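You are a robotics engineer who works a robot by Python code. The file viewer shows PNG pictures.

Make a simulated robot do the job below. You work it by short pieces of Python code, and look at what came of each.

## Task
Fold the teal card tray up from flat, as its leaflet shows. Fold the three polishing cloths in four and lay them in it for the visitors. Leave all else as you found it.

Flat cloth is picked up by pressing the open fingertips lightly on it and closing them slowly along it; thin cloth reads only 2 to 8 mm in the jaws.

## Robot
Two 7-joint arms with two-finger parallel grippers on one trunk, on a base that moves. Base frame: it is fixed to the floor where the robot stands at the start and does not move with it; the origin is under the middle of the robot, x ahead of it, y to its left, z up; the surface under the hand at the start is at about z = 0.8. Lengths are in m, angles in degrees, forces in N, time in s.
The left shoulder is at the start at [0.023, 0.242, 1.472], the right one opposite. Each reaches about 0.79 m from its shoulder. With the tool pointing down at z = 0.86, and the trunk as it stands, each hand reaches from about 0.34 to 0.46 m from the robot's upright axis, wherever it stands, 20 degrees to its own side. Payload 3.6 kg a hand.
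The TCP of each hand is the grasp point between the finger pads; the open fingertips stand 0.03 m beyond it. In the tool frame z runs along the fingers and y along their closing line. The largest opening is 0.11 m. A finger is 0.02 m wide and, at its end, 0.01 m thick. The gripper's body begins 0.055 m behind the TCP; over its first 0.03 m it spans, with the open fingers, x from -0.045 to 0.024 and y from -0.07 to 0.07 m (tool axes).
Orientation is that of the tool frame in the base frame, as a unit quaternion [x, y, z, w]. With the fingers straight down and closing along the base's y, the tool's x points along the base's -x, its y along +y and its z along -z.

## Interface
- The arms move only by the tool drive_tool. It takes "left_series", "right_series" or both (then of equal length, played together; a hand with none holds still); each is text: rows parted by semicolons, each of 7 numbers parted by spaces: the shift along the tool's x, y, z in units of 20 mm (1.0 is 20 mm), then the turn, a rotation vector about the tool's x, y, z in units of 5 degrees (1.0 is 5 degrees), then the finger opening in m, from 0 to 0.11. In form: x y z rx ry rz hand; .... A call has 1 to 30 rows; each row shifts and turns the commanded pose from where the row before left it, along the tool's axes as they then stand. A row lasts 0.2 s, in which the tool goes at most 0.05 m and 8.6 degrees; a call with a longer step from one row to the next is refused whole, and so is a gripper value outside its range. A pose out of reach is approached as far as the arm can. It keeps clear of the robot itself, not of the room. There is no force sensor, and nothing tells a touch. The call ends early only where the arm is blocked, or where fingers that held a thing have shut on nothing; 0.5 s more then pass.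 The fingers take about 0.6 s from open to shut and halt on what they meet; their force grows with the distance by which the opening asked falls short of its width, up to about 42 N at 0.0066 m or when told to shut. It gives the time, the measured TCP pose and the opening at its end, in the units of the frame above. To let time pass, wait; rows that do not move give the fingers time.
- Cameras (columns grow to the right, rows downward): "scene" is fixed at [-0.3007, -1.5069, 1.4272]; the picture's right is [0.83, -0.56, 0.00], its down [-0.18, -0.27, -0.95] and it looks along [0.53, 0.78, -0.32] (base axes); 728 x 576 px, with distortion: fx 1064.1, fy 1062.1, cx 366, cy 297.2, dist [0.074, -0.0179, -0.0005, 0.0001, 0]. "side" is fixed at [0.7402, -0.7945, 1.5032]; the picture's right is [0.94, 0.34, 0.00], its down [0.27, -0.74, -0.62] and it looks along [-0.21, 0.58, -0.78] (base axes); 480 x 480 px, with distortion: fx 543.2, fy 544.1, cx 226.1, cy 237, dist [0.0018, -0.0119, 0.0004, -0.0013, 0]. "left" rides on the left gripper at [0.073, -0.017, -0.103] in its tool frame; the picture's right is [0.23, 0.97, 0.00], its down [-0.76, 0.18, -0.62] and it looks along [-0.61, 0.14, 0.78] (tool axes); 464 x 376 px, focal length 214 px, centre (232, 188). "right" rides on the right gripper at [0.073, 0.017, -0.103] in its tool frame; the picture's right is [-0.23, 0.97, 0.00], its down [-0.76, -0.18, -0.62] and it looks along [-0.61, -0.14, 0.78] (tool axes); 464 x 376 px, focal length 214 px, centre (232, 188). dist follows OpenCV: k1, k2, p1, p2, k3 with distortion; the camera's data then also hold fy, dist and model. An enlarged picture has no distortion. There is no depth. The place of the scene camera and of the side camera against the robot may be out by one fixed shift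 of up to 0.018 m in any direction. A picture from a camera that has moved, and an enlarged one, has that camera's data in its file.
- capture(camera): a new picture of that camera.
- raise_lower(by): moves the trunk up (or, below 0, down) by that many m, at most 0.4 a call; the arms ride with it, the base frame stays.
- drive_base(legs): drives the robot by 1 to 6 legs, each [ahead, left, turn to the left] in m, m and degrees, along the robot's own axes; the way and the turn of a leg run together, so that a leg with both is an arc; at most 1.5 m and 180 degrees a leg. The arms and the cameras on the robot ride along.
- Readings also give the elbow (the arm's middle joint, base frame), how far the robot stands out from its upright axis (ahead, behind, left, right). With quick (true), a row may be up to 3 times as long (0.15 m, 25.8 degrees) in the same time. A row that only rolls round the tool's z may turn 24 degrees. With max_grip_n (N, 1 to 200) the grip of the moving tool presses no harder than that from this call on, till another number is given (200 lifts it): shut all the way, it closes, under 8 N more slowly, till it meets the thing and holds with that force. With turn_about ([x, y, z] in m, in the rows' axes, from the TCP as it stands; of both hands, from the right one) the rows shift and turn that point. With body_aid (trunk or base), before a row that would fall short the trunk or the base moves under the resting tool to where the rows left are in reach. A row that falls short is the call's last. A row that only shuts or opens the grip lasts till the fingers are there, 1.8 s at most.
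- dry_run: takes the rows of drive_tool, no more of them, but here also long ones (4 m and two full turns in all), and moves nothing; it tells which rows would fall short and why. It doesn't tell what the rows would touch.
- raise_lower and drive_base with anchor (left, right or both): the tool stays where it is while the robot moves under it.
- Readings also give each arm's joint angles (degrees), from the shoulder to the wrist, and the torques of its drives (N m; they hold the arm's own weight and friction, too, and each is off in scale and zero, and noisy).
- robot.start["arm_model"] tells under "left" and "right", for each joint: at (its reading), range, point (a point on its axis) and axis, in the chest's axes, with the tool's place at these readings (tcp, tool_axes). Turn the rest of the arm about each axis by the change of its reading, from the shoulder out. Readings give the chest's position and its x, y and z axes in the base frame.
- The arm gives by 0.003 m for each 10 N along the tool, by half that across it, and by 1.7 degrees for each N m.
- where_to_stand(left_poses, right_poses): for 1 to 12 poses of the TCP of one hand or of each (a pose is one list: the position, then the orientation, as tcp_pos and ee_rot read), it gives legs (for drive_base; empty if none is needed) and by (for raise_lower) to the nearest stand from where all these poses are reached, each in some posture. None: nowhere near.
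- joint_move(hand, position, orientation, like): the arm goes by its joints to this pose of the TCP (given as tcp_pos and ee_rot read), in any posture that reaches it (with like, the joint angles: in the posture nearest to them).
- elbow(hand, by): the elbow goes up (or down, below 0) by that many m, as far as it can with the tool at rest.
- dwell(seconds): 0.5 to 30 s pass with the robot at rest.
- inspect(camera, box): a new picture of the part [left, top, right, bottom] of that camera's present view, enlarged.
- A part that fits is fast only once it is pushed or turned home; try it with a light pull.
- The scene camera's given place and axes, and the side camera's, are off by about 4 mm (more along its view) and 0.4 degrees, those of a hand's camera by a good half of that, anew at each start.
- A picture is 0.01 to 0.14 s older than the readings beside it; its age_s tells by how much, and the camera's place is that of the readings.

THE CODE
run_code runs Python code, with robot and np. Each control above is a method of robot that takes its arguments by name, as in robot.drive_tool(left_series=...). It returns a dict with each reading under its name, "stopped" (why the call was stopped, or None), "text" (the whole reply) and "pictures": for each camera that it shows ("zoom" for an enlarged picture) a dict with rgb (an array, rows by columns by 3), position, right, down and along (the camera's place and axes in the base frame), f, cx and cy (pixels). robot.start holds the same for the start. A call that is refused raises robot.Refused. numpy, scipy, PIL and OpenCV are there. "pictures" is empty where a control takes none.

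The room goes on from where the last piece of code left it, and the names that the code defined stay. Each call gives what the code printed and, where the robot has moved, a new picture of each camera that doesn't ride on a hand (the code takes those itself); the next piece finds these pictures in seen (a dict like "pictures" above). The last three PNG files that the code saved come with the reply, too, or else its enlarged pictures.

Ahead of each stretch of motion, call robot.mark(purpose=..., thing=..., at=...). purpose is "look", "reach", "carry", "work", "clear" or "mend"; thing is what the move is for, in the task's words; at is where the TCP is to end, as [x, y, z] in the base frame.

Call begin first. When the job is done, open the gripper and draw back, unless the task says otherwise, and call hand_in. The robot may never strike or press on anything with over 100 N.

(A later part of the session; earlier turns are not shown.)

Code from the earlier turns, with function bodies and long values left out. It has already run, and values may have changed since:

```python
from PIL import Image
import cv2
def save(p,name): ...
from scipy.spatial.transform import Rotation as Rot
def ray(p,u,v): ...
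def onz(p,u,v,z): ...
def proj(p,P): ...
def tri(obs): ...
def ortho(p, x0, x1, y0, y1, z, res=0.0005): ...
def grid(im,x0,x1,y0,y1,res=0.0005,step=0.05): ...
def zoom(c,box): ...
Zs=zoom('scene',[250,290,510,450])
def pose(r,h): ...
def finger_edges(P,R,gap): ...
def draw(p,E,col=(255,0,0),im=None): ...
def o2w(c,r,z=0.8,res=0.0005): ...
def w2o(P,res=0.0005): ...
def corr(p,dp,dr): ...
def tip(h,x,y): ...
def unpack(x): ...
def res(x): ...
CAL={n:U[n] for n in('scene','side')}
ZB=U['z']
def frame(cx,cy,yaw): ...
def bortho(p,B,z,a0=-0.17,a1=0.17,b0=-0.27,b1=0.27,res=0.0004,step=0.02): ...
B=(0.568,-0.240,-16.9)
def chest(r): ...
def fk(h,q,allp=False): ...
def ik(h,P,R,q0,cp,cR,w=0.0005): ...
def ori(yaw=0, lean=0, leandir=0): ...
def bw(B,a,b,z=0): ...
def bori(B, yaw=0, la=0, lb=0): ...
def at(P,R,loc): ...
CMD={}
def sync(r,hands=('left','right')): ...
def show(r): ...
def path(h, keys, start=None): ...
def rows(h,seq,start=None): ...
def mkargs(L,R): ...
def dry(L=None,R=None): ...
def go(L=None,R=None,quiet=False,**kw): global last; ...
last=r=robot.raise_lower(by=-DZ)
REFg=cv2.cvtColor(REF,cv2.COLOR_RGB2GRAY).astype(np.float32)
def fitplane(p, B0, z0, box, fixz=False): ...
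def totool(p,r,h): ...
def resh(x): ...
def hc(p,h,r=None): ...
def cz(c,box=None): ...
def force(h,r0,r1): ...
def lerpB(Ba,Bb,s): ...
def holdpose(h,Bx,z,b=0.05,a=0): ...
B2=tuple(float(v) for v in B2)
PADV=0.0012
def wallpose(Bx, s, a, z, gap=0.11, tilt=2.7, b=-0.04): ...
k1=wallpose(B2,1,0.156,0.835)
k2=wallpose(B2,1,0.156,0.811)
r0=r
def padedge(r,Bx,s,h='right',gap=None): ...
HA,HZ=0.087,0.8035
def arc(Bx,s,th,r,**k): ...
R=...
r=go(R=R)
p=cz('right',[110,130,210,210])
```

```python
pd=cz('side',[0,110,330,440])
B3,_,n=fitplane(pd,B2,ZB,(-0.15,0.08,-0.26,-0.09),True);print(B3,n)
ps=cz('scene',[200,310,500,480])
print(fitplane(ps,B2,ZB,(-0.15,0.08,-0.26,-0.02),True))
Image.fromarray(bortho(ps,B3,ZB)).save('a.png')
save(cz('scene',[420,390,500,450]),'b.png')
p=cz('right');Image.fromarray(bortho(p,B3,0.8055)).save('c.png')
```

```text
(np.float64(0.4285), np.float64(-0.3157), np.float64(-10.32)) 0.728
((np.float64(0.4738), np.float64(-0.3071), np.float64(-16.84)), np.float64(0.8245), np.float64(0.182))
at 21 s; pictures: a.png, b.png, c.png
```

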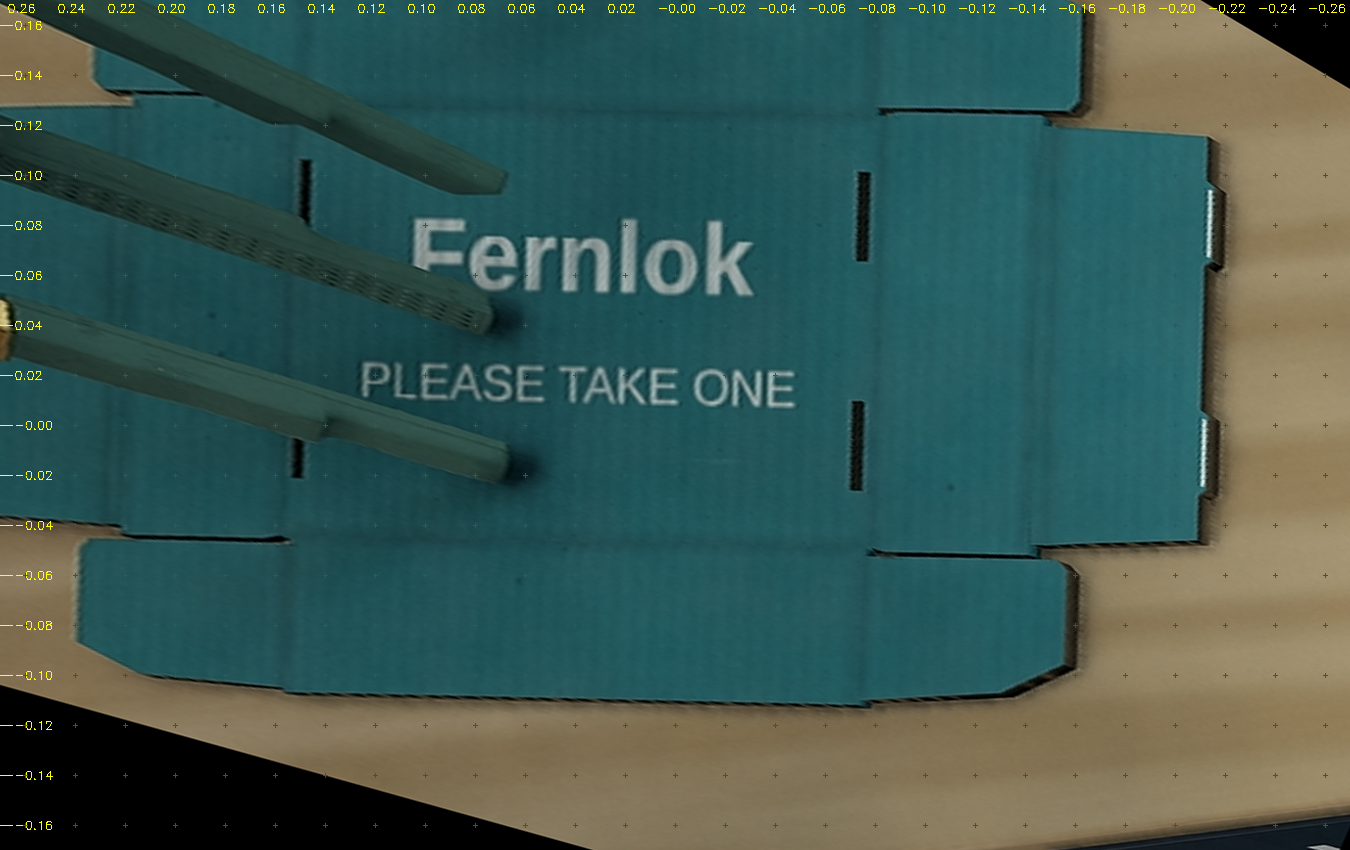

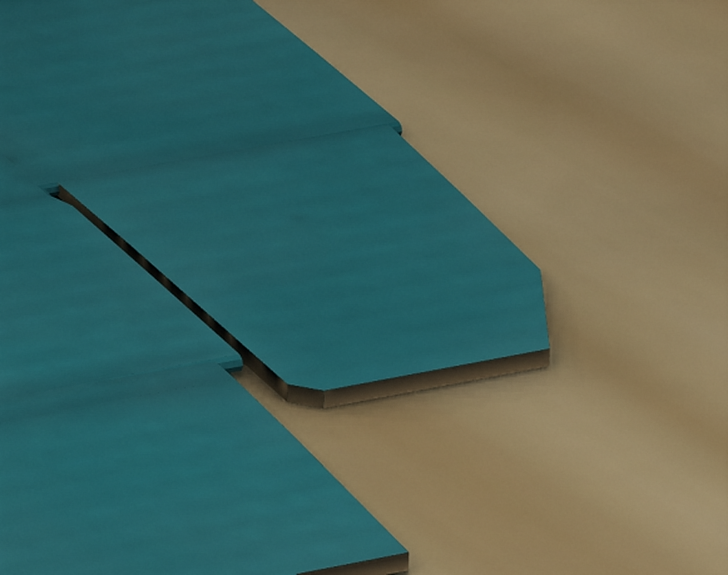

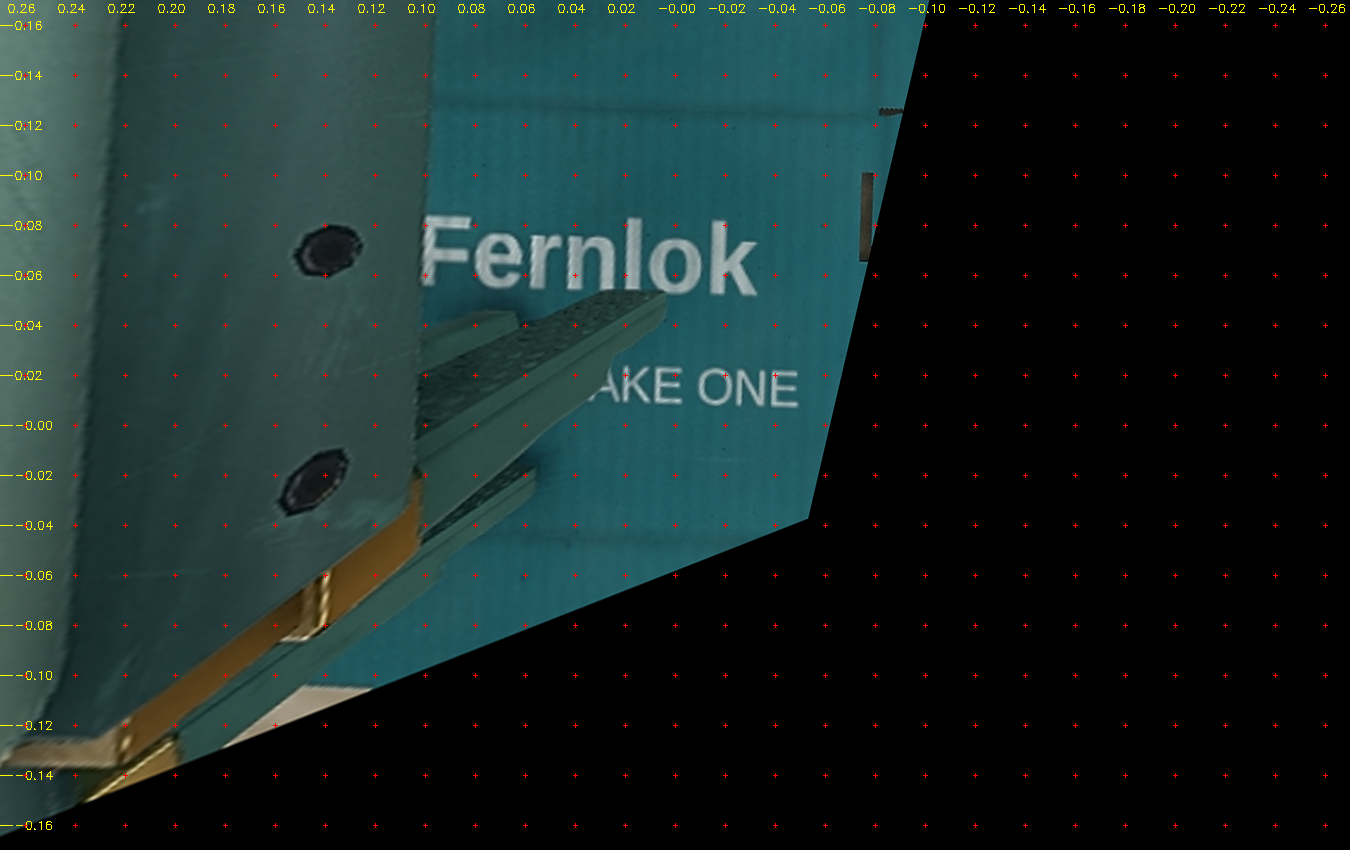

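```python
from scipy.optimize import minimize
def fitplane(p,B0,z0,box,fixz=True,scales=(4,2,1)):
    A,Bb=np.meshgrid(np.arange(box[0],box[1],0.0005),np.arange(box[2],box[3],0.0005),indexing='ij')
    T=cv2.remap(REFg,((0.27-Bb)/0.0004).astype(np.float32),((0.17-A)/0.0004).astype(np.float32),cv2.INTER_LINEAR)
    g=cv2.cvtColor(p['rgb'],cv2.COLOR_RGB2GRAY).astype(np.float32)
    x=np.r_[np.array(B0[:2])*1000,B0[2],z0*1000]
    def bp(I,s):
        I=cv2.GaussianBlur(I,(0,0),s)-cv2.GaussianBlur(I,(0,0),3*s); return (I-I.mean())/(I.std()+1e-6)
    for s in scales:
        Tb=bp(T,s)
        def f(x):
            C,ea,eb=frame(x[0]/1000,x[1]/1000,x[2]);P=C+A.reshape(-1,1)*ea+Bb.reshape(-1,1)*eb+[0,0,z0 if fixz else x[3]/1000]
            uv=proj(p,P).reshape(A.shape+(2,)).astype(np.float32)
            return -np.mean(Tb*bp(cv2.remap(g,uv[...,0],uv[...,1],cv2.INTER_LINEAR),s))
        o=minimize(f,x,method='Nelder-Mead',options=dict(initial_simplex=x+np.vstack([np.zeros(4),np.diag([1,1,.5,1])*s/3]),xatol=0.02,fatol=1e-5));x=o.x
    return (round(float(x[0])/1000,4),round(float(x[1])/1000,4),round(float(x[2]),2)),round(float(x[3])/1000,4),round(float(-o.fun),3)
B3,_,n=fitplane(pd,(0.475,-0.2866,-11.6),ZB,(-0.1,0.08,-0.26,-0.1));print(B3,n)
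print(fitplane(ps,B3,ZB,(-0.07,0.07,-0.12,0.0)))
Bs,_,n=fitplane(ps,B3,ZB,(-0.07,0.07,-0.12,0.0))
Bs0,_,n=fitplane(corr(Zs,*CAL['scene']),B,ZB,(-0.07,0.07,-0.12,0.0));print(Bs0)
i1=bortho(cz('scene',[380,350,500,450]),Bs,ZB,0.04,0.17,-0.22,0.0,0.0002);i0=bortho(corr(Zs,*CAL['scene']),Bs0,ZB,0.04,0.17,-0.22,0.0,0.0002)
Image.fromarray(np.vstack([i0,i1])).save('a.png')
print(fitplane(p,B3,0.8055,(-0.04,0.07,-0.118,-0.045),False))
```

```text
(0.4742, -0.2863, -11.57) 0.855
((0.4747, -0.2864, -11.56), 0.8046, 0.944)
(0.5682, -0.24, -16.91)
((0.4748, -0.2879, -11.82), 0.805, 0.868)
at 21 s; pictures: a.png
```

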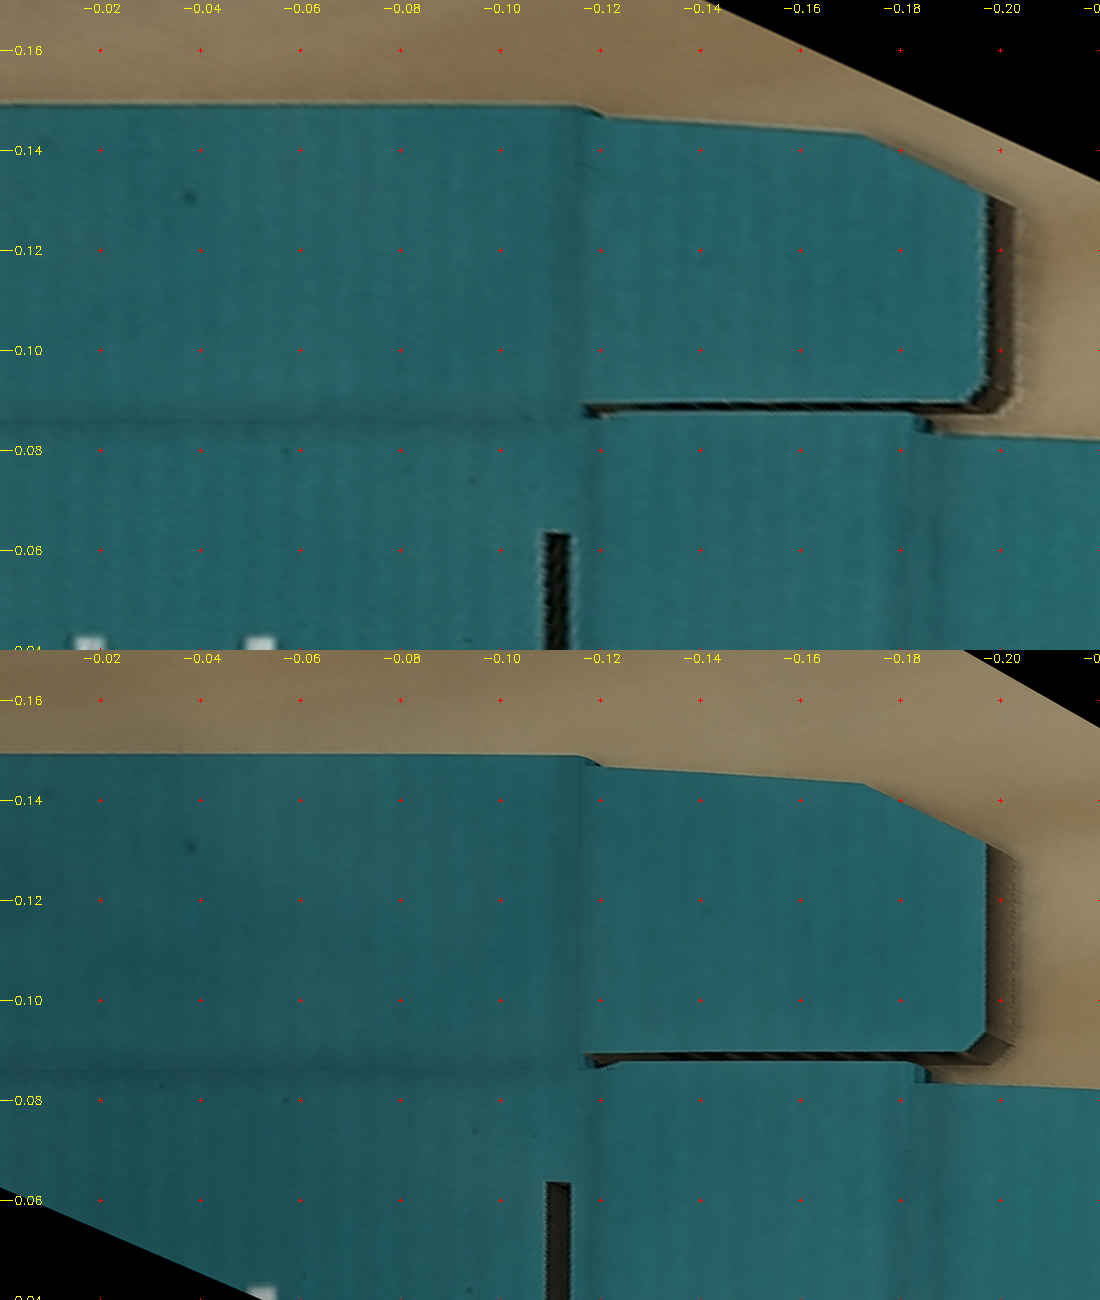

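```python
B3=(0.4747,-0.2868,-11.6)
def holdpose(h,Bx,z,b=0.03,a=0,lean=25,gap=0.08):
    s=1 if h=='left' else -1
    R=bori(Bx,-90*s,0,lean*s); return at(bw(Bx,a,b*s,z),R,[0.01,0,0.03]),R,gap
def wallpose(Bx,s,a,z,gap=0.11,tilt=2.5,b=-0.025):
    R=bori(Bx,90,s*tilt,0); return at(bw(Bx,s*a,b,z),R,[0,-s*(gap/2+PADV),0.03]),R,gap
P0,R0,_=CMD['left']
L=path('left',[(2,P0+[0,0,0.009],R0,0.05),(4,)+holdpose('left',B3,0.810),(2,)+holdpose('left',B3,0.803),(2,)+holdpose('left',B3,0.797)])
R=path('right',[(5,)+wallpose(B3,1,0.156,0.815),(3,)+wallpose(B3,1,0.155,0.804),(2,)+wallpose(B3,1,0.153,0.801)])
dry(L,R)
robot.mark(purpose='mend',thing='far long wall of the tray',at=list(R[-1][0]))
r=go(L,R); r1=r
print(padedge(r,B3,1))
p=cz('right');Image.fromarray(bortho(p,B3,0.8052)).save('c.png')
print(fitplane(p,B3,0.8052,(-0.04,0.07,-0.1,-0.045),False))
save(cz('right',[110,130,210,210]),'a.png')
```

```text
every row is in reach
t 23.5 stopped None base [0.0591, -0.2703, -3.7] chest z 1.2823
left [ 0.4823 -0.254   0.8359] err mm [ 0.8 -0.1  7.5] deg [-0.2 -0.3  0.1] gap 0.0802 q [31.9, 15.7, -46.9, 83.7, 79.3, -93.9, -29.3] tq [5.83, 1.76, 1.42, 0.44, -1.13, -0.49, 0.1]
right [ 0.5666 -0.3303  0.8341] err mm [0.8 0.7 0.7] deg [-0.4 -0.3 -0. ] gap 0.11 q [42.9, -17.8, -14.0, 45.3, 141.6, 108.1, 85.8] tq [12.52, -5.0, -0.62, 5.14, 0.11, 0.42, 0.05]
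[ 0.1538 -0.0243  0.802 ]
((0.4747, -0.2869, -11.81), 0.8043, 0.824)
at 24 s; pictures: scene, side, c.png, a.png
```

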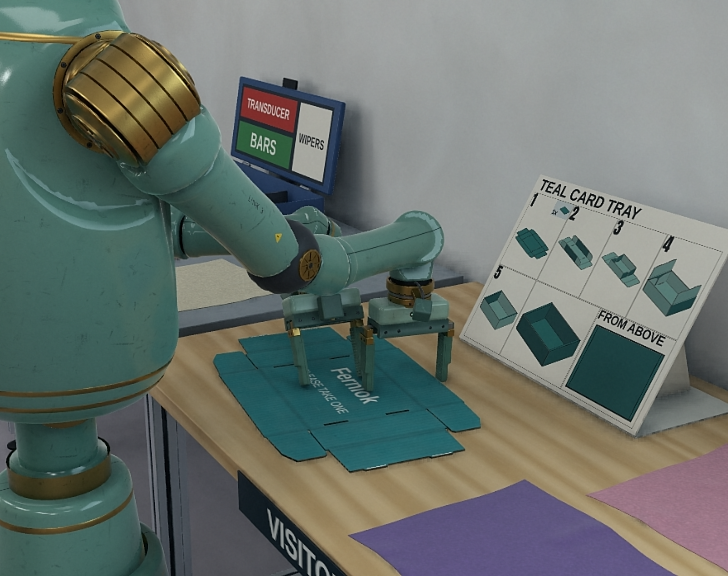

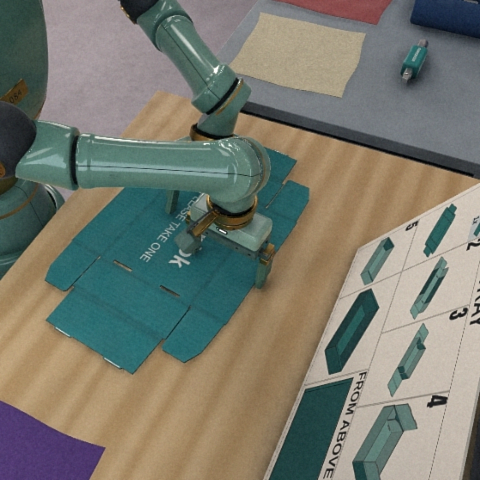

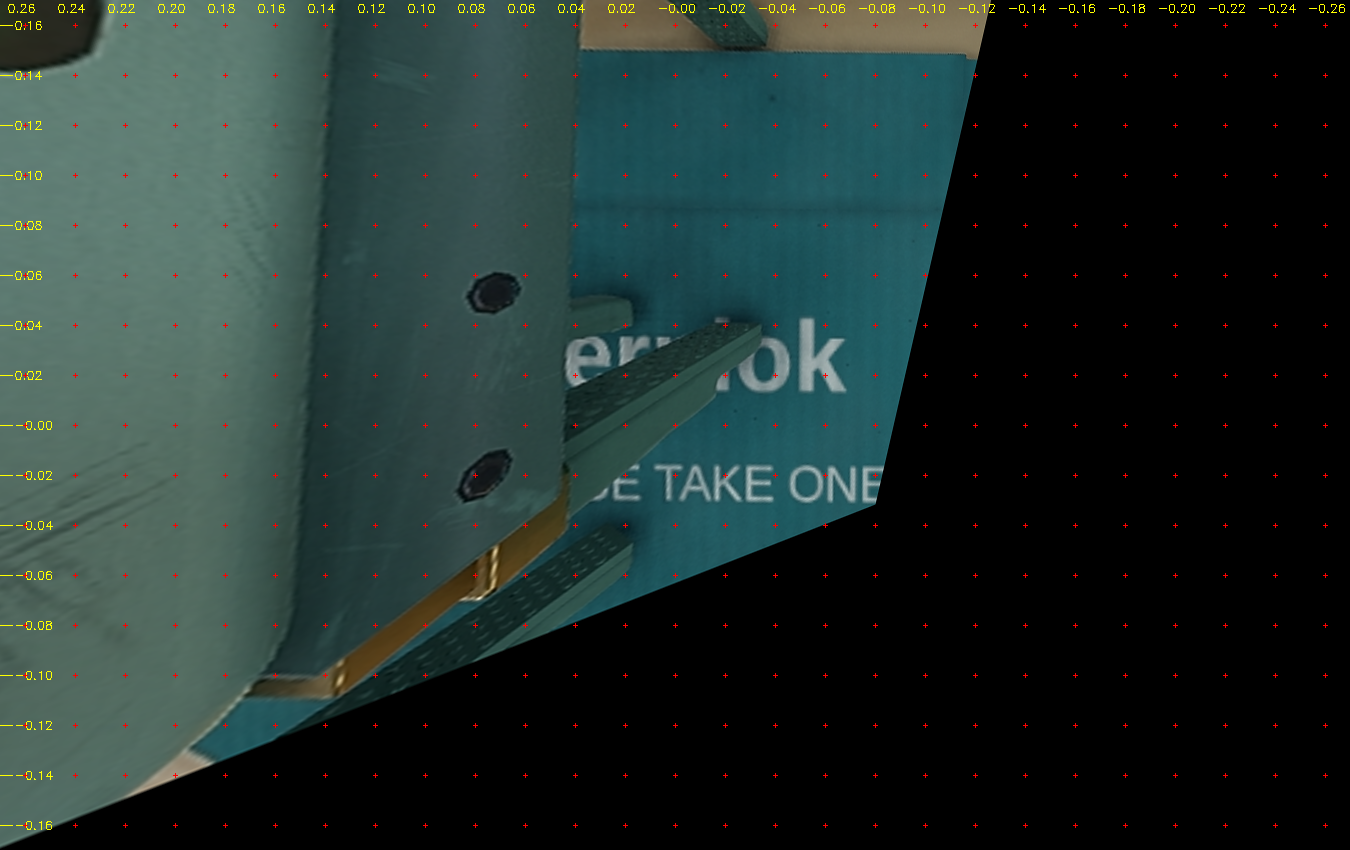

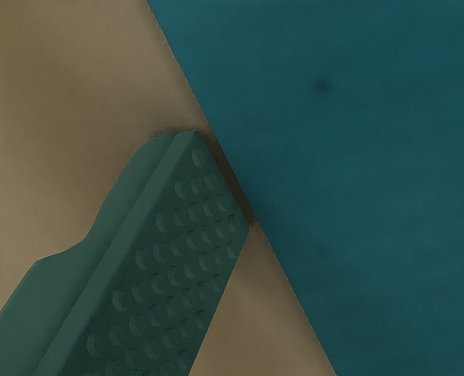

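```python
robot.mark(purpose='work',thing='far long wall of the tray',at=list(wallpose(B3,1,0.1455,0.801)[0]))
r=go(R=[wallpose(B3,1,0.149,0.801),wallpose(B3,1,0.1455,0.801)])
print(padedge(r,B3,1),force('right',r1,r),force('left',r1,r))
p=cz('right')
print(fitplane(p,B3,0.8048,(-0.04,0.07,-0.1,-0.045)))
save(cz('right',[110,130,210,210]),'a.png')
save(cz('scene',[410,350,470,400]),'b.png')
```

```text
t 24.3 stopped None base [0.0593, -0.2703, -3.7] chest z 1.2822
left [ 0.4821 -0.2538  0.8359] err mm [0.6 0.1 7.5] deg [-0.3 -0.2 -0.1] gap 0.0802 q [31.9, 15.8, -46.9, 84.0, 79.4, -94.0, -29.3] tq [7.2, 1.46, 1.8, -0.22, -1.48, -0.26, 0.17]
right [ 0.5626 -0.3301  0.8342] err mm [ 4.1 -0.6  0.8] deg [-0.4 -0.9  0.2] gap 0.11 q [40.8, -17.5, -14.9, 48.9, 140.6, 109.5, 85.2] tq [8.34, -6.94, -0.8, 3.56, 0.88, 2.32, 0.04]
[ 0.1502 -0.0247  0.8027] [-10.2   0.5   2.5] [ 3.1 -1.3 -1.8]
((0.4744, -0.2872, -11.99), 0.8075, 0.844)
at 24 s; pictures: scene, side, a.png, b.png
```

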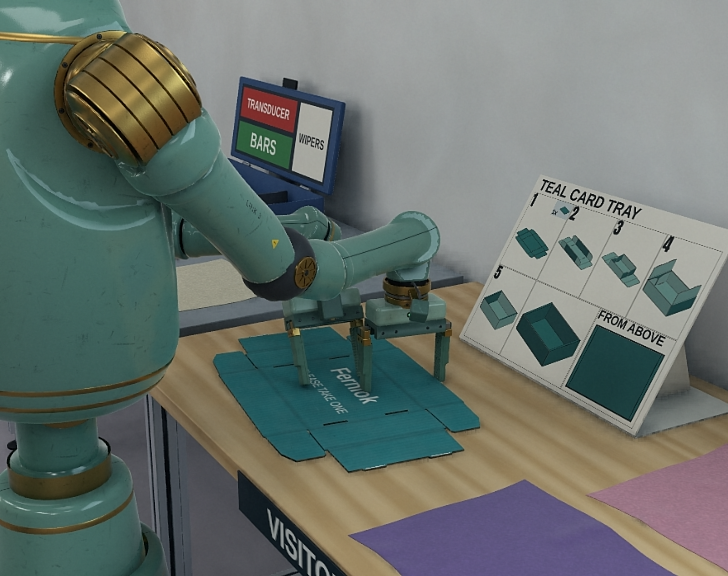

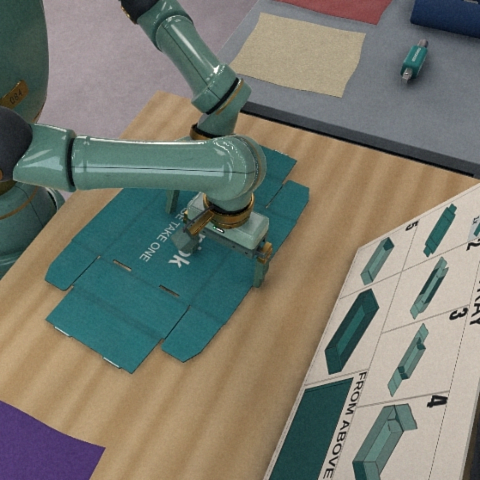

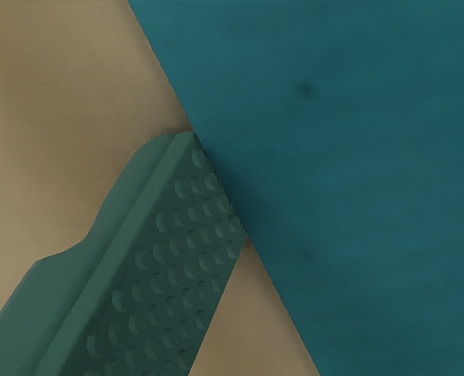

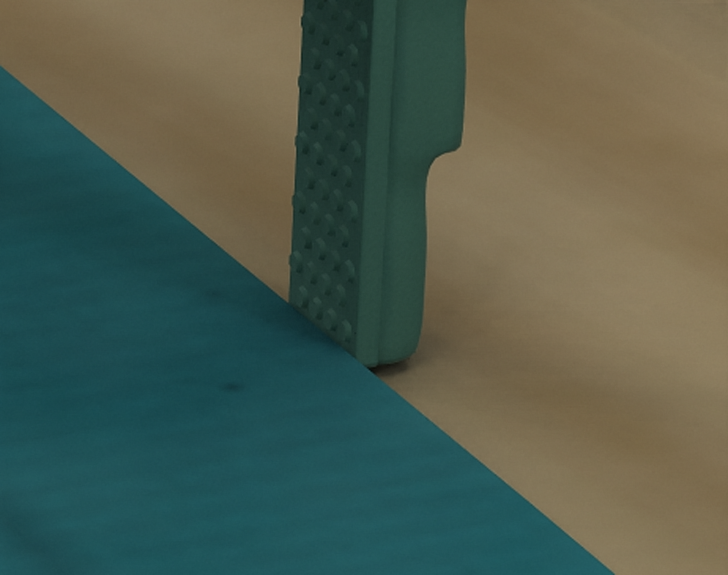

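```python
R=[wallpose(B3,1,0.1453,0.7997,tilt=3.5),wallpose(B3,1,0.145,0.8005,tilt=3.5)]+[arc(B3,1,t,rr,tilt=3.5) for t,rr in[(0,0.058),(4,0.0578),(10,0.0576),(17,0.0574),(25,0.0572),(33,0.057)]]
robot.mark(purpose='work',thing='far long wall of the tray',at=list(R[-1][0]))
r=go(R=R)
print(padedge(r,B3,1),force('right',r0,r))
save(cz('right',[110,130,210,210]),'a.png')
save(cz('scene',[350,300,500,440]),'b.png')
```

```text
t 26.4 stopped None base [0.0591, -0.2703, -3.7] chest z 1.2822
left [ 0.4816 -0.2538  0.8358] err mm [0.1 0.1 7.4] deg [-0.2 -0.2 -0.2] gap 0.08 q [31.9, 15.8, -47.0, 83.9, 79.5, -94.1, -29.5] tq [6.85, 1.07, 1.85, 0.0, -1.12, -0.34, 0.2]
right [ 0.548  -0.3264  0.8683] err mm [-0.6  1.1  0.4] deg [-0.3 -0.7 -0.1] gap 0.11 q [38.9, -14.8, -21.2, 60.1, 138.7, 124.0, 80.7] tq [14.69, -5.1, 0.3, 6.65, -0.15, 0.06, 0.07]
[ 0.1345 -0.0242  0.8356] [0.6 0.1 0.5]
at 26 s; pictures: scene, side, a.png, b.png
```

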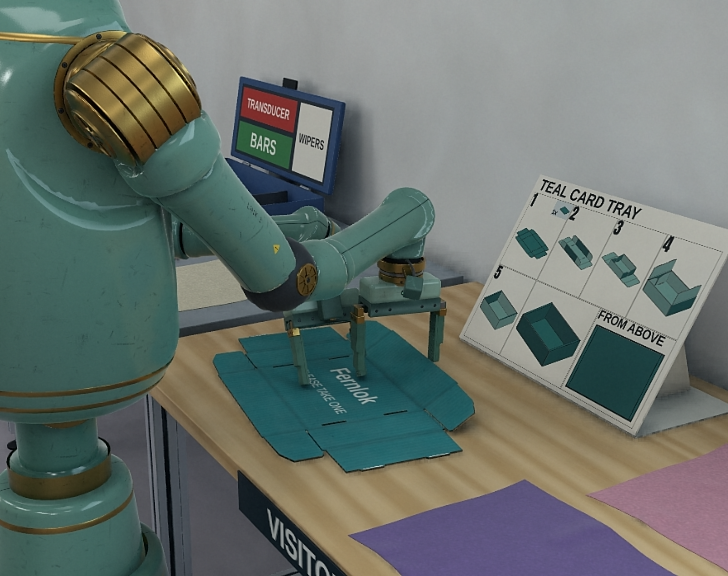

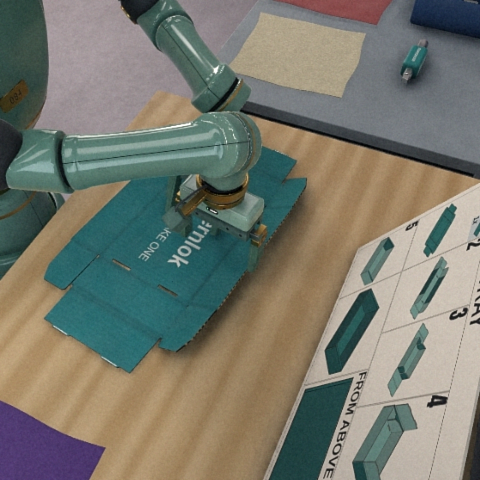

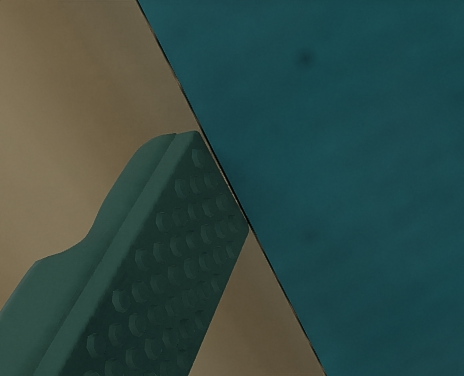

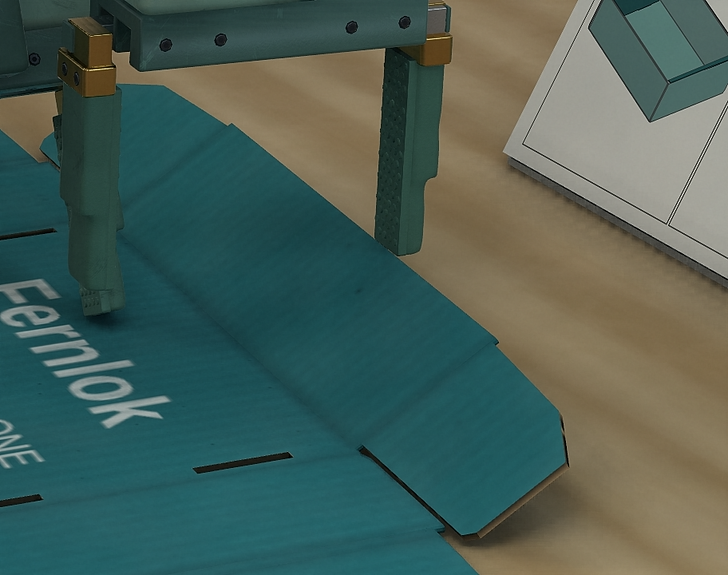

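```python
ZT=0.804
def boxmodel(Bx,wf=0,wn=0,ears=(0,0,0,0),ends=((0,0,0),(0,0,0))):
    # inner-face outlines. ears: far-left, far-right, near-left, near-right; ends: left,right = (outer, spine1, spine2)
    polys={}
    polys['base']=[(-.0865,-.1175,0),(-.0865,.1175,0),(.0865,.1175,0),(.0865,-.1175,0)]
    for s,w,nm,ee in((1,wf,'far',ears[:2]),(-1,wn,'near',ears[2:])):
        t=np.radians(w);up=np.array([s*np.cos(t),0,np.sin(t)]);nn=np.array([-s*np.sin(t),0,np.cos(t)]);o=np.array([s*.0865,0,0]);eb=np.array([0,1.,0])
        polys[nm]=[o+eb*.1145,o+eb*.1145+up*.0628,o-eb*.1145+up*.0628,o-eb*.1145]
        for k,e,n2 in((1,ee[0],'L'),(-1,ee[1],'R')):
            d=k*eb*np.cos(np.radians(e))+nn*np.sin(np.radians(e));o2=o+k*eb*.1145
            polys[nm+n2]=[o2+d*x+up*y for x,y in((0,.003),(.079,.003),(.0825,.007),(.0825,.045),(.058,.057),(0,.0605))]
    for k,(a1,a2,a3),nm in((1,ends[0],'L'),(-1,ends[1],'R')):
        D=lambda t:np.array([0,k*np.cos(np.radians(t)),np.sin(np.radians(t))]);ea=np.array([1.,0,0])
        o=np.array([0,k*.1175,0]);p1=o+D(a1)*.0625;p2=p1+D(a1+a2)*.006;p3=p2+D(a1+a2+a3)*.062
        polys['out'+nm]=[o+ea*.0875,p1+ea*.0875,p1-ea*.0875,o-ea*.0875]
        polys['in'+nm]=[p2+ea*.084,p3+ea*.081,p3-ea*.081,p2-ea*.084]
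    return {k:np.array([bw(Bx,*v)+[0,0,ZT] for v in P]) for k,P in polys.items()}
def medges(M): return [(P[i],P[(i+1)%len(P)]) for P in M.values() for i in range(len(P))]
def over(p,M,name,k=1):
    im=draw(p,medges(M),(255,60,60))
    if k!=1: im=cv2.resize(im,None,fx=k,fy=k,interpolation=cv2.INTER_CUBIC)
    Image.fromarray(im).save(name)
def tobox(Bx,P):
    C,ea,eb=frame(*Bx);Q=np.array(P)-C;return np.array([Q@ea,Q@eb,Q[2]-ZT])
def fitang(p,uv,fn,lo=0,hi=180):
    th=np.arange(lo,hi,0.25);d=[np.linalg.norm(proj(p,fn(t))[0]-uv) for t in th];i=int(np.argmin(d));return th[i],round(d[i],1)
ps=cz('scene',[200,310,500,480])
B4,_,n=fitplane(ps,B3,ZB,(-0.07,0.07,-0.12,-0.02));print(B4,n)
p=cz('scene',[350,300,500,440])
print(fitang(p,(497,341),lambda t:boxmodel(B4,t)['far'][2]),fitang(p,(232,124),lambda t:boxmodel(B4,t)['far'][1]))
print(padedge(last,B4,1))
th=fitang(p,(497,341),lambda t:boxmodel(B4,t)['far'][2])[0]
over(p,boxmodel(B4,th),'a.png')
save(cz('side',[215,225,295,305]),'b.png')
```

```text
(0.4736, -0.286, -12.22) 0.938
(np.float64(30.0), np.float64(2.0)) (np.float64(31.25), np.float64(2.1))
[ 0.136  -0.0233  0.8356]
at 26 s; pictures: a.png, b.png
```

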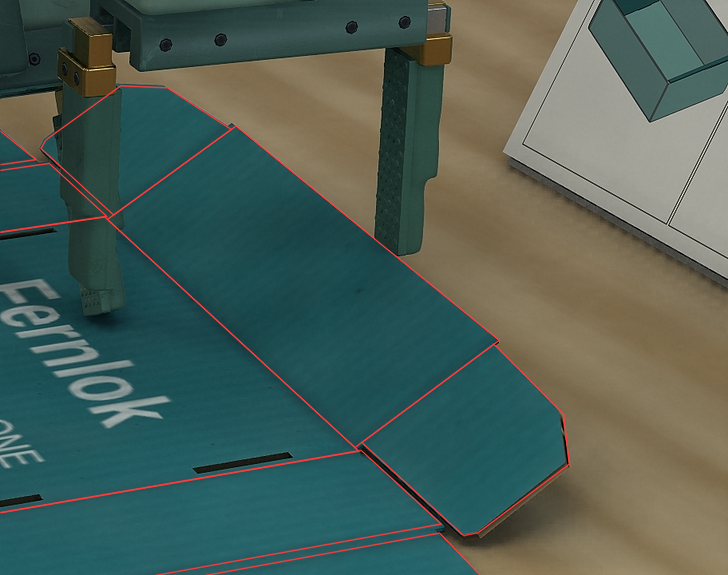

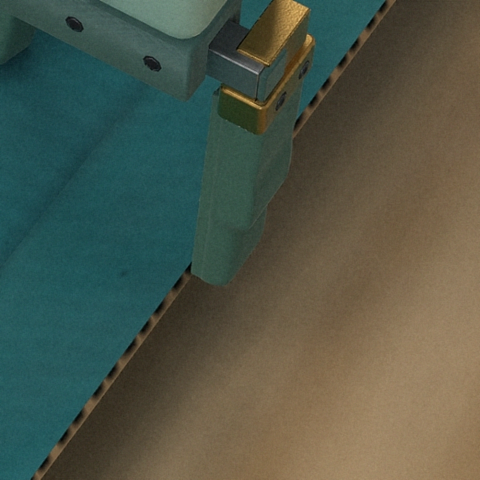

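```python
R=[wallpose(B4,1,0.143,0.837),wallpose(B4,1,0.148,0.831),wallpose(B4,1,0.147,0.821)]
robot.mark(purpose='work',thing='far long wall of the tray',at=list(R[-1][0]))
r=go(R=R)
p=cz('scene',[350,300,500,440]);save(p,'a.png')
print(padedge(last,B4,1))
```

```text
t 27.3 stopped None base [0.0591, -0.2703, -3.7] chest z 1.2823
left [ 0.4816 -0.2539  0.8358] err mm [ 0.1 -0.   7.4] deg [-0.2 -0.2 -0.2] gap 0.08 q [32.0, 15.7, -47.0, 83.8, 79.5, -94.1, -29.5] tq [7.1, 0.92, 1.87, 0.37, -1.19, -0.16, 0.25]
right [ 0.5586 -0.3288  0.8534] err mm [ 0.2  1.1 -0. ] deg [-0.3  0.1  0.2] gap 0.11 q [40.8, -16.5, -17.5, 53.1, 139.8, 116.7, 83.1] tq [13.79, -5.74, -0.28, 6.53, -0.11, 0.12, 0.09]
[ 0.147  -0.0238  0.821 ]
at 27 s; pictures: scene, side, a.png
```

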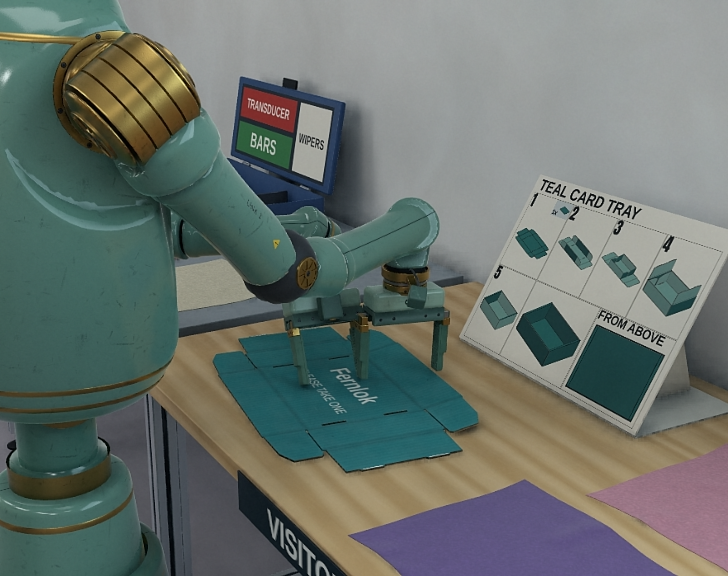

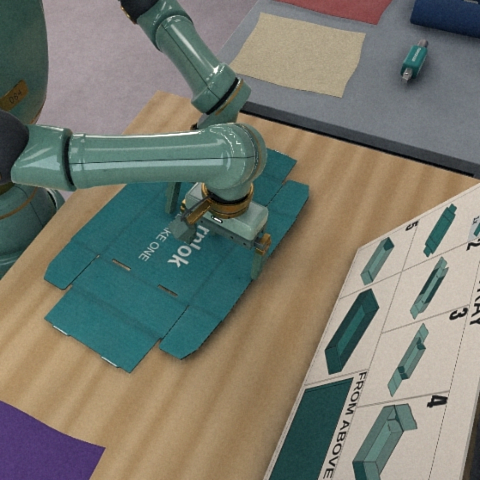

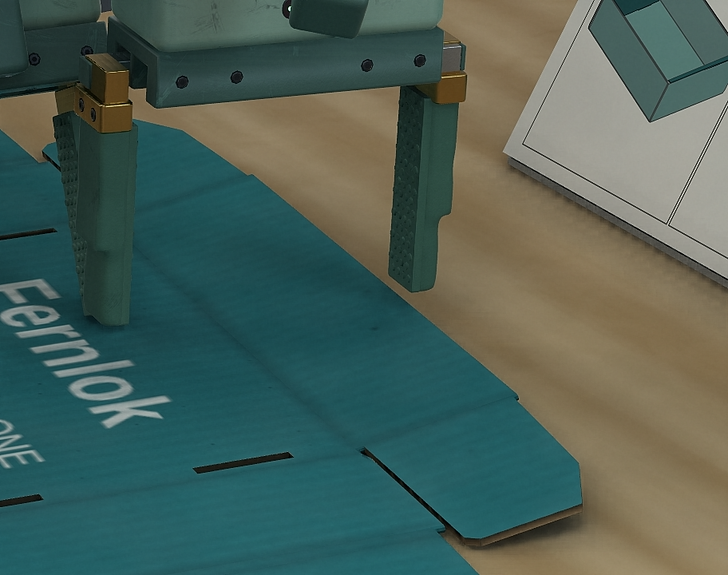

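```python
ps=cz('scene',[200,310,500,480])
B5,_,n=fitplane(ps,B4,ZB,(-0.07,0.07,-0.12,-0.02));print(B5,n)
print(fitplane(cz('side',[0,110,330,440]),B4,ZB,(-0.1,0.08,-0.26,-0.1)))
print(fitang(p,(517,395),lambda t:boxmodel(B5,t)['far'][2]),fitang(p,(251,174),lambda t:boxmodel(B5,t)['far'][1]))
pr=cz('right');print(fitplane(pr,B4,0.8048,(-0.04,0.07,-0.1,-0.045)))
im=draw(p,medges(boxmodel(B5,10))+finger_edges(*pose(last,'right'),0.1124));Image.fromarray(im).save('a.png')
p2=cz('right',[60,80,260,240]);im=draw(p2,medges(boxmodel(B5,10))+finger_edges(*pose(last,'right'),0.1124));Image.fromarray(im).save('b.png')
```

```text
(0.4737, -0.286, -12.19) 0.937
((0.473, -0.2859, -12.17), 0.8054, 0.855)
(np.float64(8.5), np.float64(0.2)) (np.float64(9.25), np.float64(1.6))
((0.4734, -0.2869, -12.37), 0.8081, 0.875)
at 27 s; pictures: a.png, b.png
```

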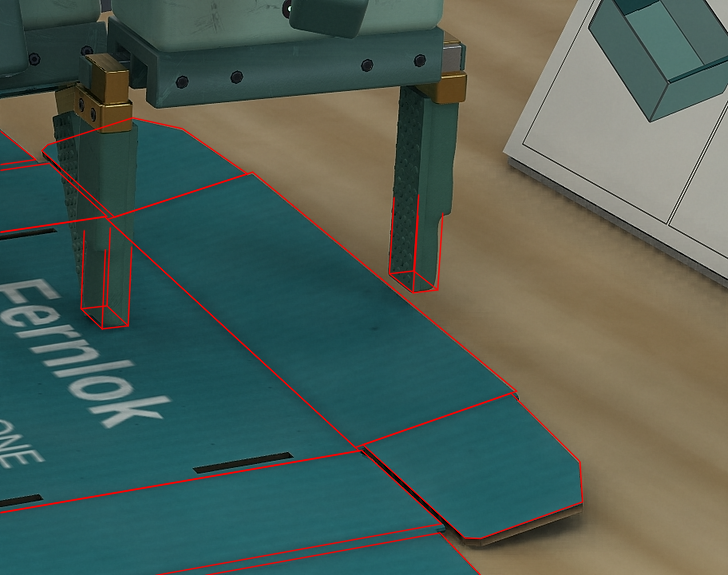

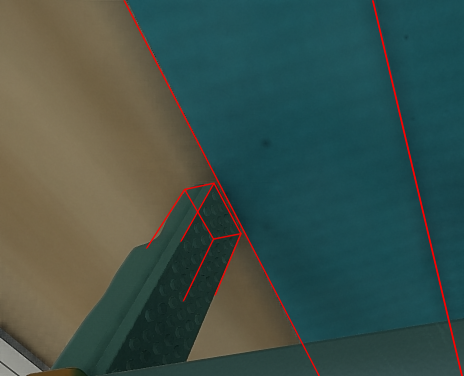

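```python
import os,glob
fs=sorted(glob.glob('[0-9]*.png'));print(fs[-24:])
for f in fs[-24:]:
    im=Image.open(f)
    print(f,im.size,{k:str(v)[:140] for k,v in im.info.items()})
print(last['text'][-300:])
```

```text
[]
about the tool's z of: [10.0, -260.0]
trunk travel left (down, up): [-0.395, 0.368]
robot x, y, heading: [0.0591, -0.2703, -3.7]
stands out: [0.57, 0.3, 0.38, 0.31]
chest position: [0.0864, -0.2716, 1.2823]
chest axes: [[0.9953, -0.0625, -0.0743], [0.0627, 0.998, -0.0003], [0.0742, -0.0044, 0.9972]]
at 27 s; pictures: none, as the robot has not moved
```

```python
print(last['text']); print(os.getcwd(), os.listdir('.'))
rr=robot.capture(camera='right'); print(rr.keys()); print(rr['text'])
```

```text
t: 27.3
left_tcp_pos: [0.4816, -0.2539, 0.8358]
left_ee_rot: [0.758, 0.615, -0.168, 0.139]
left_finger_gap: 0.08
left_joint angles: [32.0, 15.7, -47.0, 83.8, 79.5, -94.1, -29.5]
left_joint torques: [7.1, 0.92, 1.87, 0.37, -1.19, -0.16, 0.25]
left_elbow: [0.2859, 0.022, 1.0191]
right_tcp_pos: [0.5586, -0.3288, 0.8534]
right_ee_rot: [-0.629, 0.777, 0.015, -0.016]
right_finger_gap: 0.11
right_joint angles: [40.8, -16.5, -17.5, 53.1, 139.8, 116.7, 83.1]
right_joint torques: [13.79, -5.74, -0.28, 6.53, -0.11, 0.12, 0.09]
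right_elbow: [0.2971, -0.4297, 1.0589]
right joints allow a turn about the tool's z of: [10.0, -260.0]
trunk travel left (down, up): [-0.395, 0.368]
robot x, y, heading: [0.0591, -0.2703, -3.7]
stands out: [0.57, 0.3, 0.38, 0.31]
chest position: [0.0864, -0.2716, 1.2823]
chest axes: [[0.9953, -0.0625, -0.0743], [0.0627, 0.998, -0.0003], [0.0742, -0.0044, 0.9972]]
/workdir/runs/start0 ['now.json', '.link', '.new', 'a.png', '.mark', 'c.png', '.shown', 'printed.txt', 'left.png', 'pics', 'b.png', 'right.png']
dict_keys(['stopped', 'text', 'taken', 'pictures'])
taken
at 27 s; pictures: none, as the robot has not moved
```

```python
fs=sorted(glob.glob('pics/*.png'))
for f in fs[-18:]:
    im=Image.open(f)
    print(f,im.size,{k:str(v)[:200] for k,v in im.info.items()})
```

```text
pics/089_zoom.png (728, 575) {}
pics/090_scene.png (728, 576) {}
pics/090_side.png (480, 480) {}
pics/092_zoom.png (464, 376) {}
pics/093_zoom.png (728, 575) {}
pics/094_scene.png (728, 576) {}
pics/094_side.png (480, 480) {}
pics/095_zoom.png (728, 575) {}
pics/096_zoom.png (728, 575) {}
pics/097_zoom.png (480, 480) {}
pics/099_zoom.png (728, 575) {}
pics/100_scene.png (728, 576) {}
pics/100_side.png (480, 480) {}
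pics/101_zoom.png (728, 575) {}
pics/102_zoom.png (480, 480) {}
pics/103_right.png (464, 376) {}
pics/104_zoom.png (464, 376) {}
pics/105_right.png (464, 376) {}
at 27 s; pictures: none, as the robot has not moved
```

```python
old=np.array(Image.open('pics/093_zoom.png').convert('RGB'));q=dict(p);q['rgb']=old
Pc,Rc,_=arc(B3,1,33,0.057,tilt=3.5);Ro=Rot.from_rotvec(np.radians([-0.3,-0.7,-0.1]))*Rc
im=draw(q,finger_edges(np.array([0.548,-0.3264,0.8683]),Ro,0.1124));Image.fromarray(im).save('a.png')
print(os.listdir('pics')[:8])
```

```text
['011_zoom.png', '001_scene.png', '090_scene.png', '090_side.json', '050_zoom.json', '021_zoom.png', '100_scene.json', '025_side.png']
at 27 s; pictures: a.png
```

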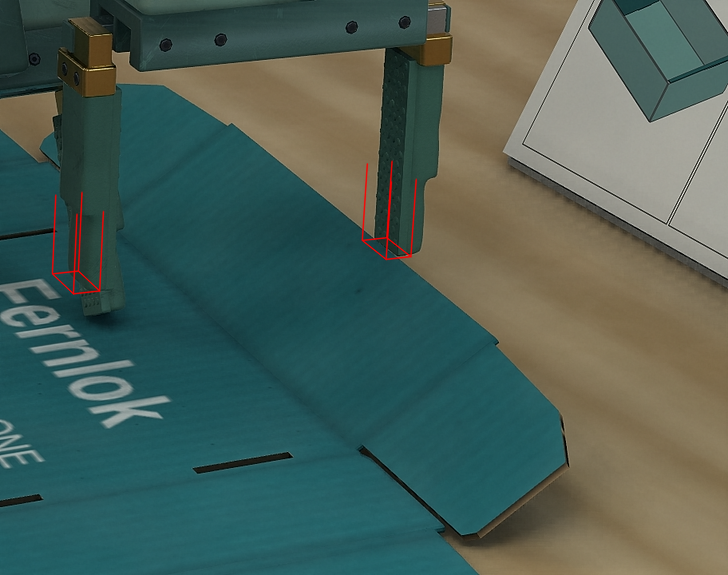

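```python
import json
j=json.load(open('pics/092_zoom.json'));print(j)
print(np.array([0.548,-0.3264,0.8683])+Ro.apply([0.073,0.017,-0.103]))
```

```text
{'position': [0.5221, -0.3958, 0.9734], 'right': [-0.9069, 0.4187, 0.0477], 'down': [0.3575, 0.7047, 0.6128], 'along': [0.2229, 0.5727, -0.7888], 'f': 991.9, 'cx': 566.1, 'cy': 271.5, 'age_s': 0.1}
[ 0.5215 -0.3952  0.9722]
at 27 s; pictures: none, as the robot has not moved
```

```python
ZC=0.8047
def fold_pt(th,al,d,dl):
    t=np.radians(th);a=np.radians(al);u=np.array([np.cos(t),np.sin(t)]);no=np.array([np.sin(t),-np.cos(t)]);H=np.array([0.0868,ZC])
    if th<90-al: return H+0.0628*u+0.003*no-d*np.array([np.sin(a),np.cos(a)])-dl*u
    return H+(0.0628-d)*u+0.003*no
def foldrows(Bx,s,spec,**k):
    return [wallpose(Bx,s,*fold_pt(th,al,d,dl),tilt=al,**k) for th,al,d,dl in spec]
B5=(0.4735,-0.2865,-12.25)
spec=[(9,10,.0075,0.001),(9.5,10,.008,.004),(14,10,.008,.0045),(21,10,.009,.0045),(30,10,.010,.004),(40,9,.012,.003),(51,8,.014,.002),(63,6,.015,.001),(76,5,.015,0),(89,4,.015,0),(100,4,.014,0),(108,4,.013,0),(112,4,.013,0),(112,4,.013,0)]
R=[wallpose(B5,1,0.153,0.818,tilt=5),wallpose(B5,1,0.153,0.809,tilt=9),wallpose(B5,1,0.152,0.8045,tilt=10)]+foldrows(B5,1,spec)
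print(np.array([fold_pt(*s) for s in spec]))
dry(R=R)
```

```text
[[0.147  0.804 ]
 [0.1439 0.8036]
 [0.1427 0.808 ]
 [0.1407 0.8139]
 [0.1375 0.8217]
 [0.1327 0.829 ]
 [0.1254 0.8362]
 [0.116  0.8435]
 [0.1036 0.85  ]
 [0.0906 0.8524]
 [0.0813 0.8533]
 [0.0743 0.853 ]
 [0.0709 0.852 ]
 [0.0709 0.852 ]]
every row is in reach
at 27 s; pictures: scene, side
```

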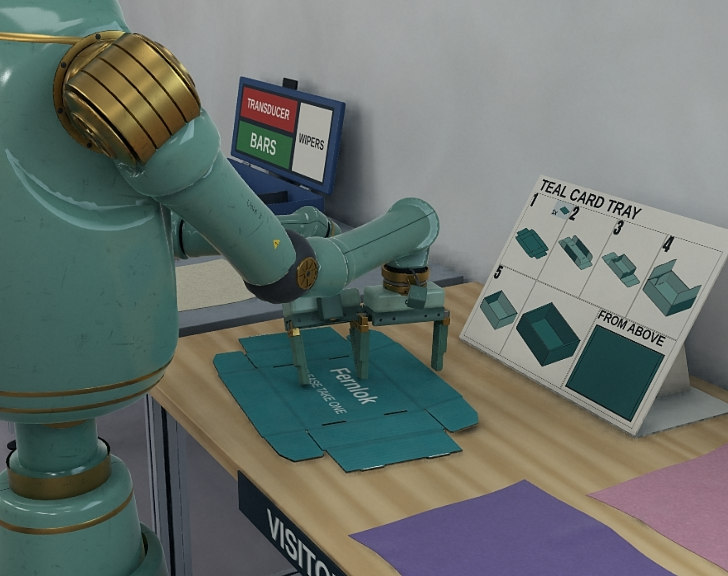

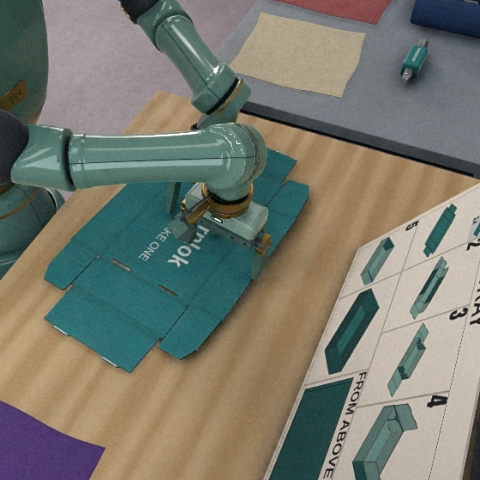

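```python
robot.mark(purpose='work',thing='far long wall of the tray',at=list(R[-1][0]))
r=go(R=R[:13]);Rrest=R[13:]
print(padedge(r,B5,1),force('right',r0,r))
p=cz('scene',[240,230,500,440]);save(p,'a.png')
save(cz('side',[100,80,330,380]),'b.png')
```

```text
t 30.5 stopped None base [0.0591, -0.2703, -3.7] chest z 1.2815
left [ 0.4816 -0.2539  0.8358] err mm [ 0.1 -0.   7.4] deg [-0.2 -0.2 -0.2] gap 0.08 q [32.0, 15.8, -47.0, 84.0, 79.5, -94.2, -29.4] tq [7.16, 0.75, 1.92, -0.31, -1.25, -0.06, 0.18]
right [ 0.5055 -0.3185  0.8875] err mm [1.5 0.2 1.2] deg [-0.3 -0.7  0.1] gap 0.11 q [32.8, -10.9, -28.7, 76.1, 133.5, 139.4, 77.4] tq [9.56, -5.62, -0.06, 5.03, 0.33, 0.93, 0.11]
[ 0.0925 -0.0245  0.8544] [-4.4  1.  -4.6]
at 30 s; pictures: scene, side, a.png, b.png
```

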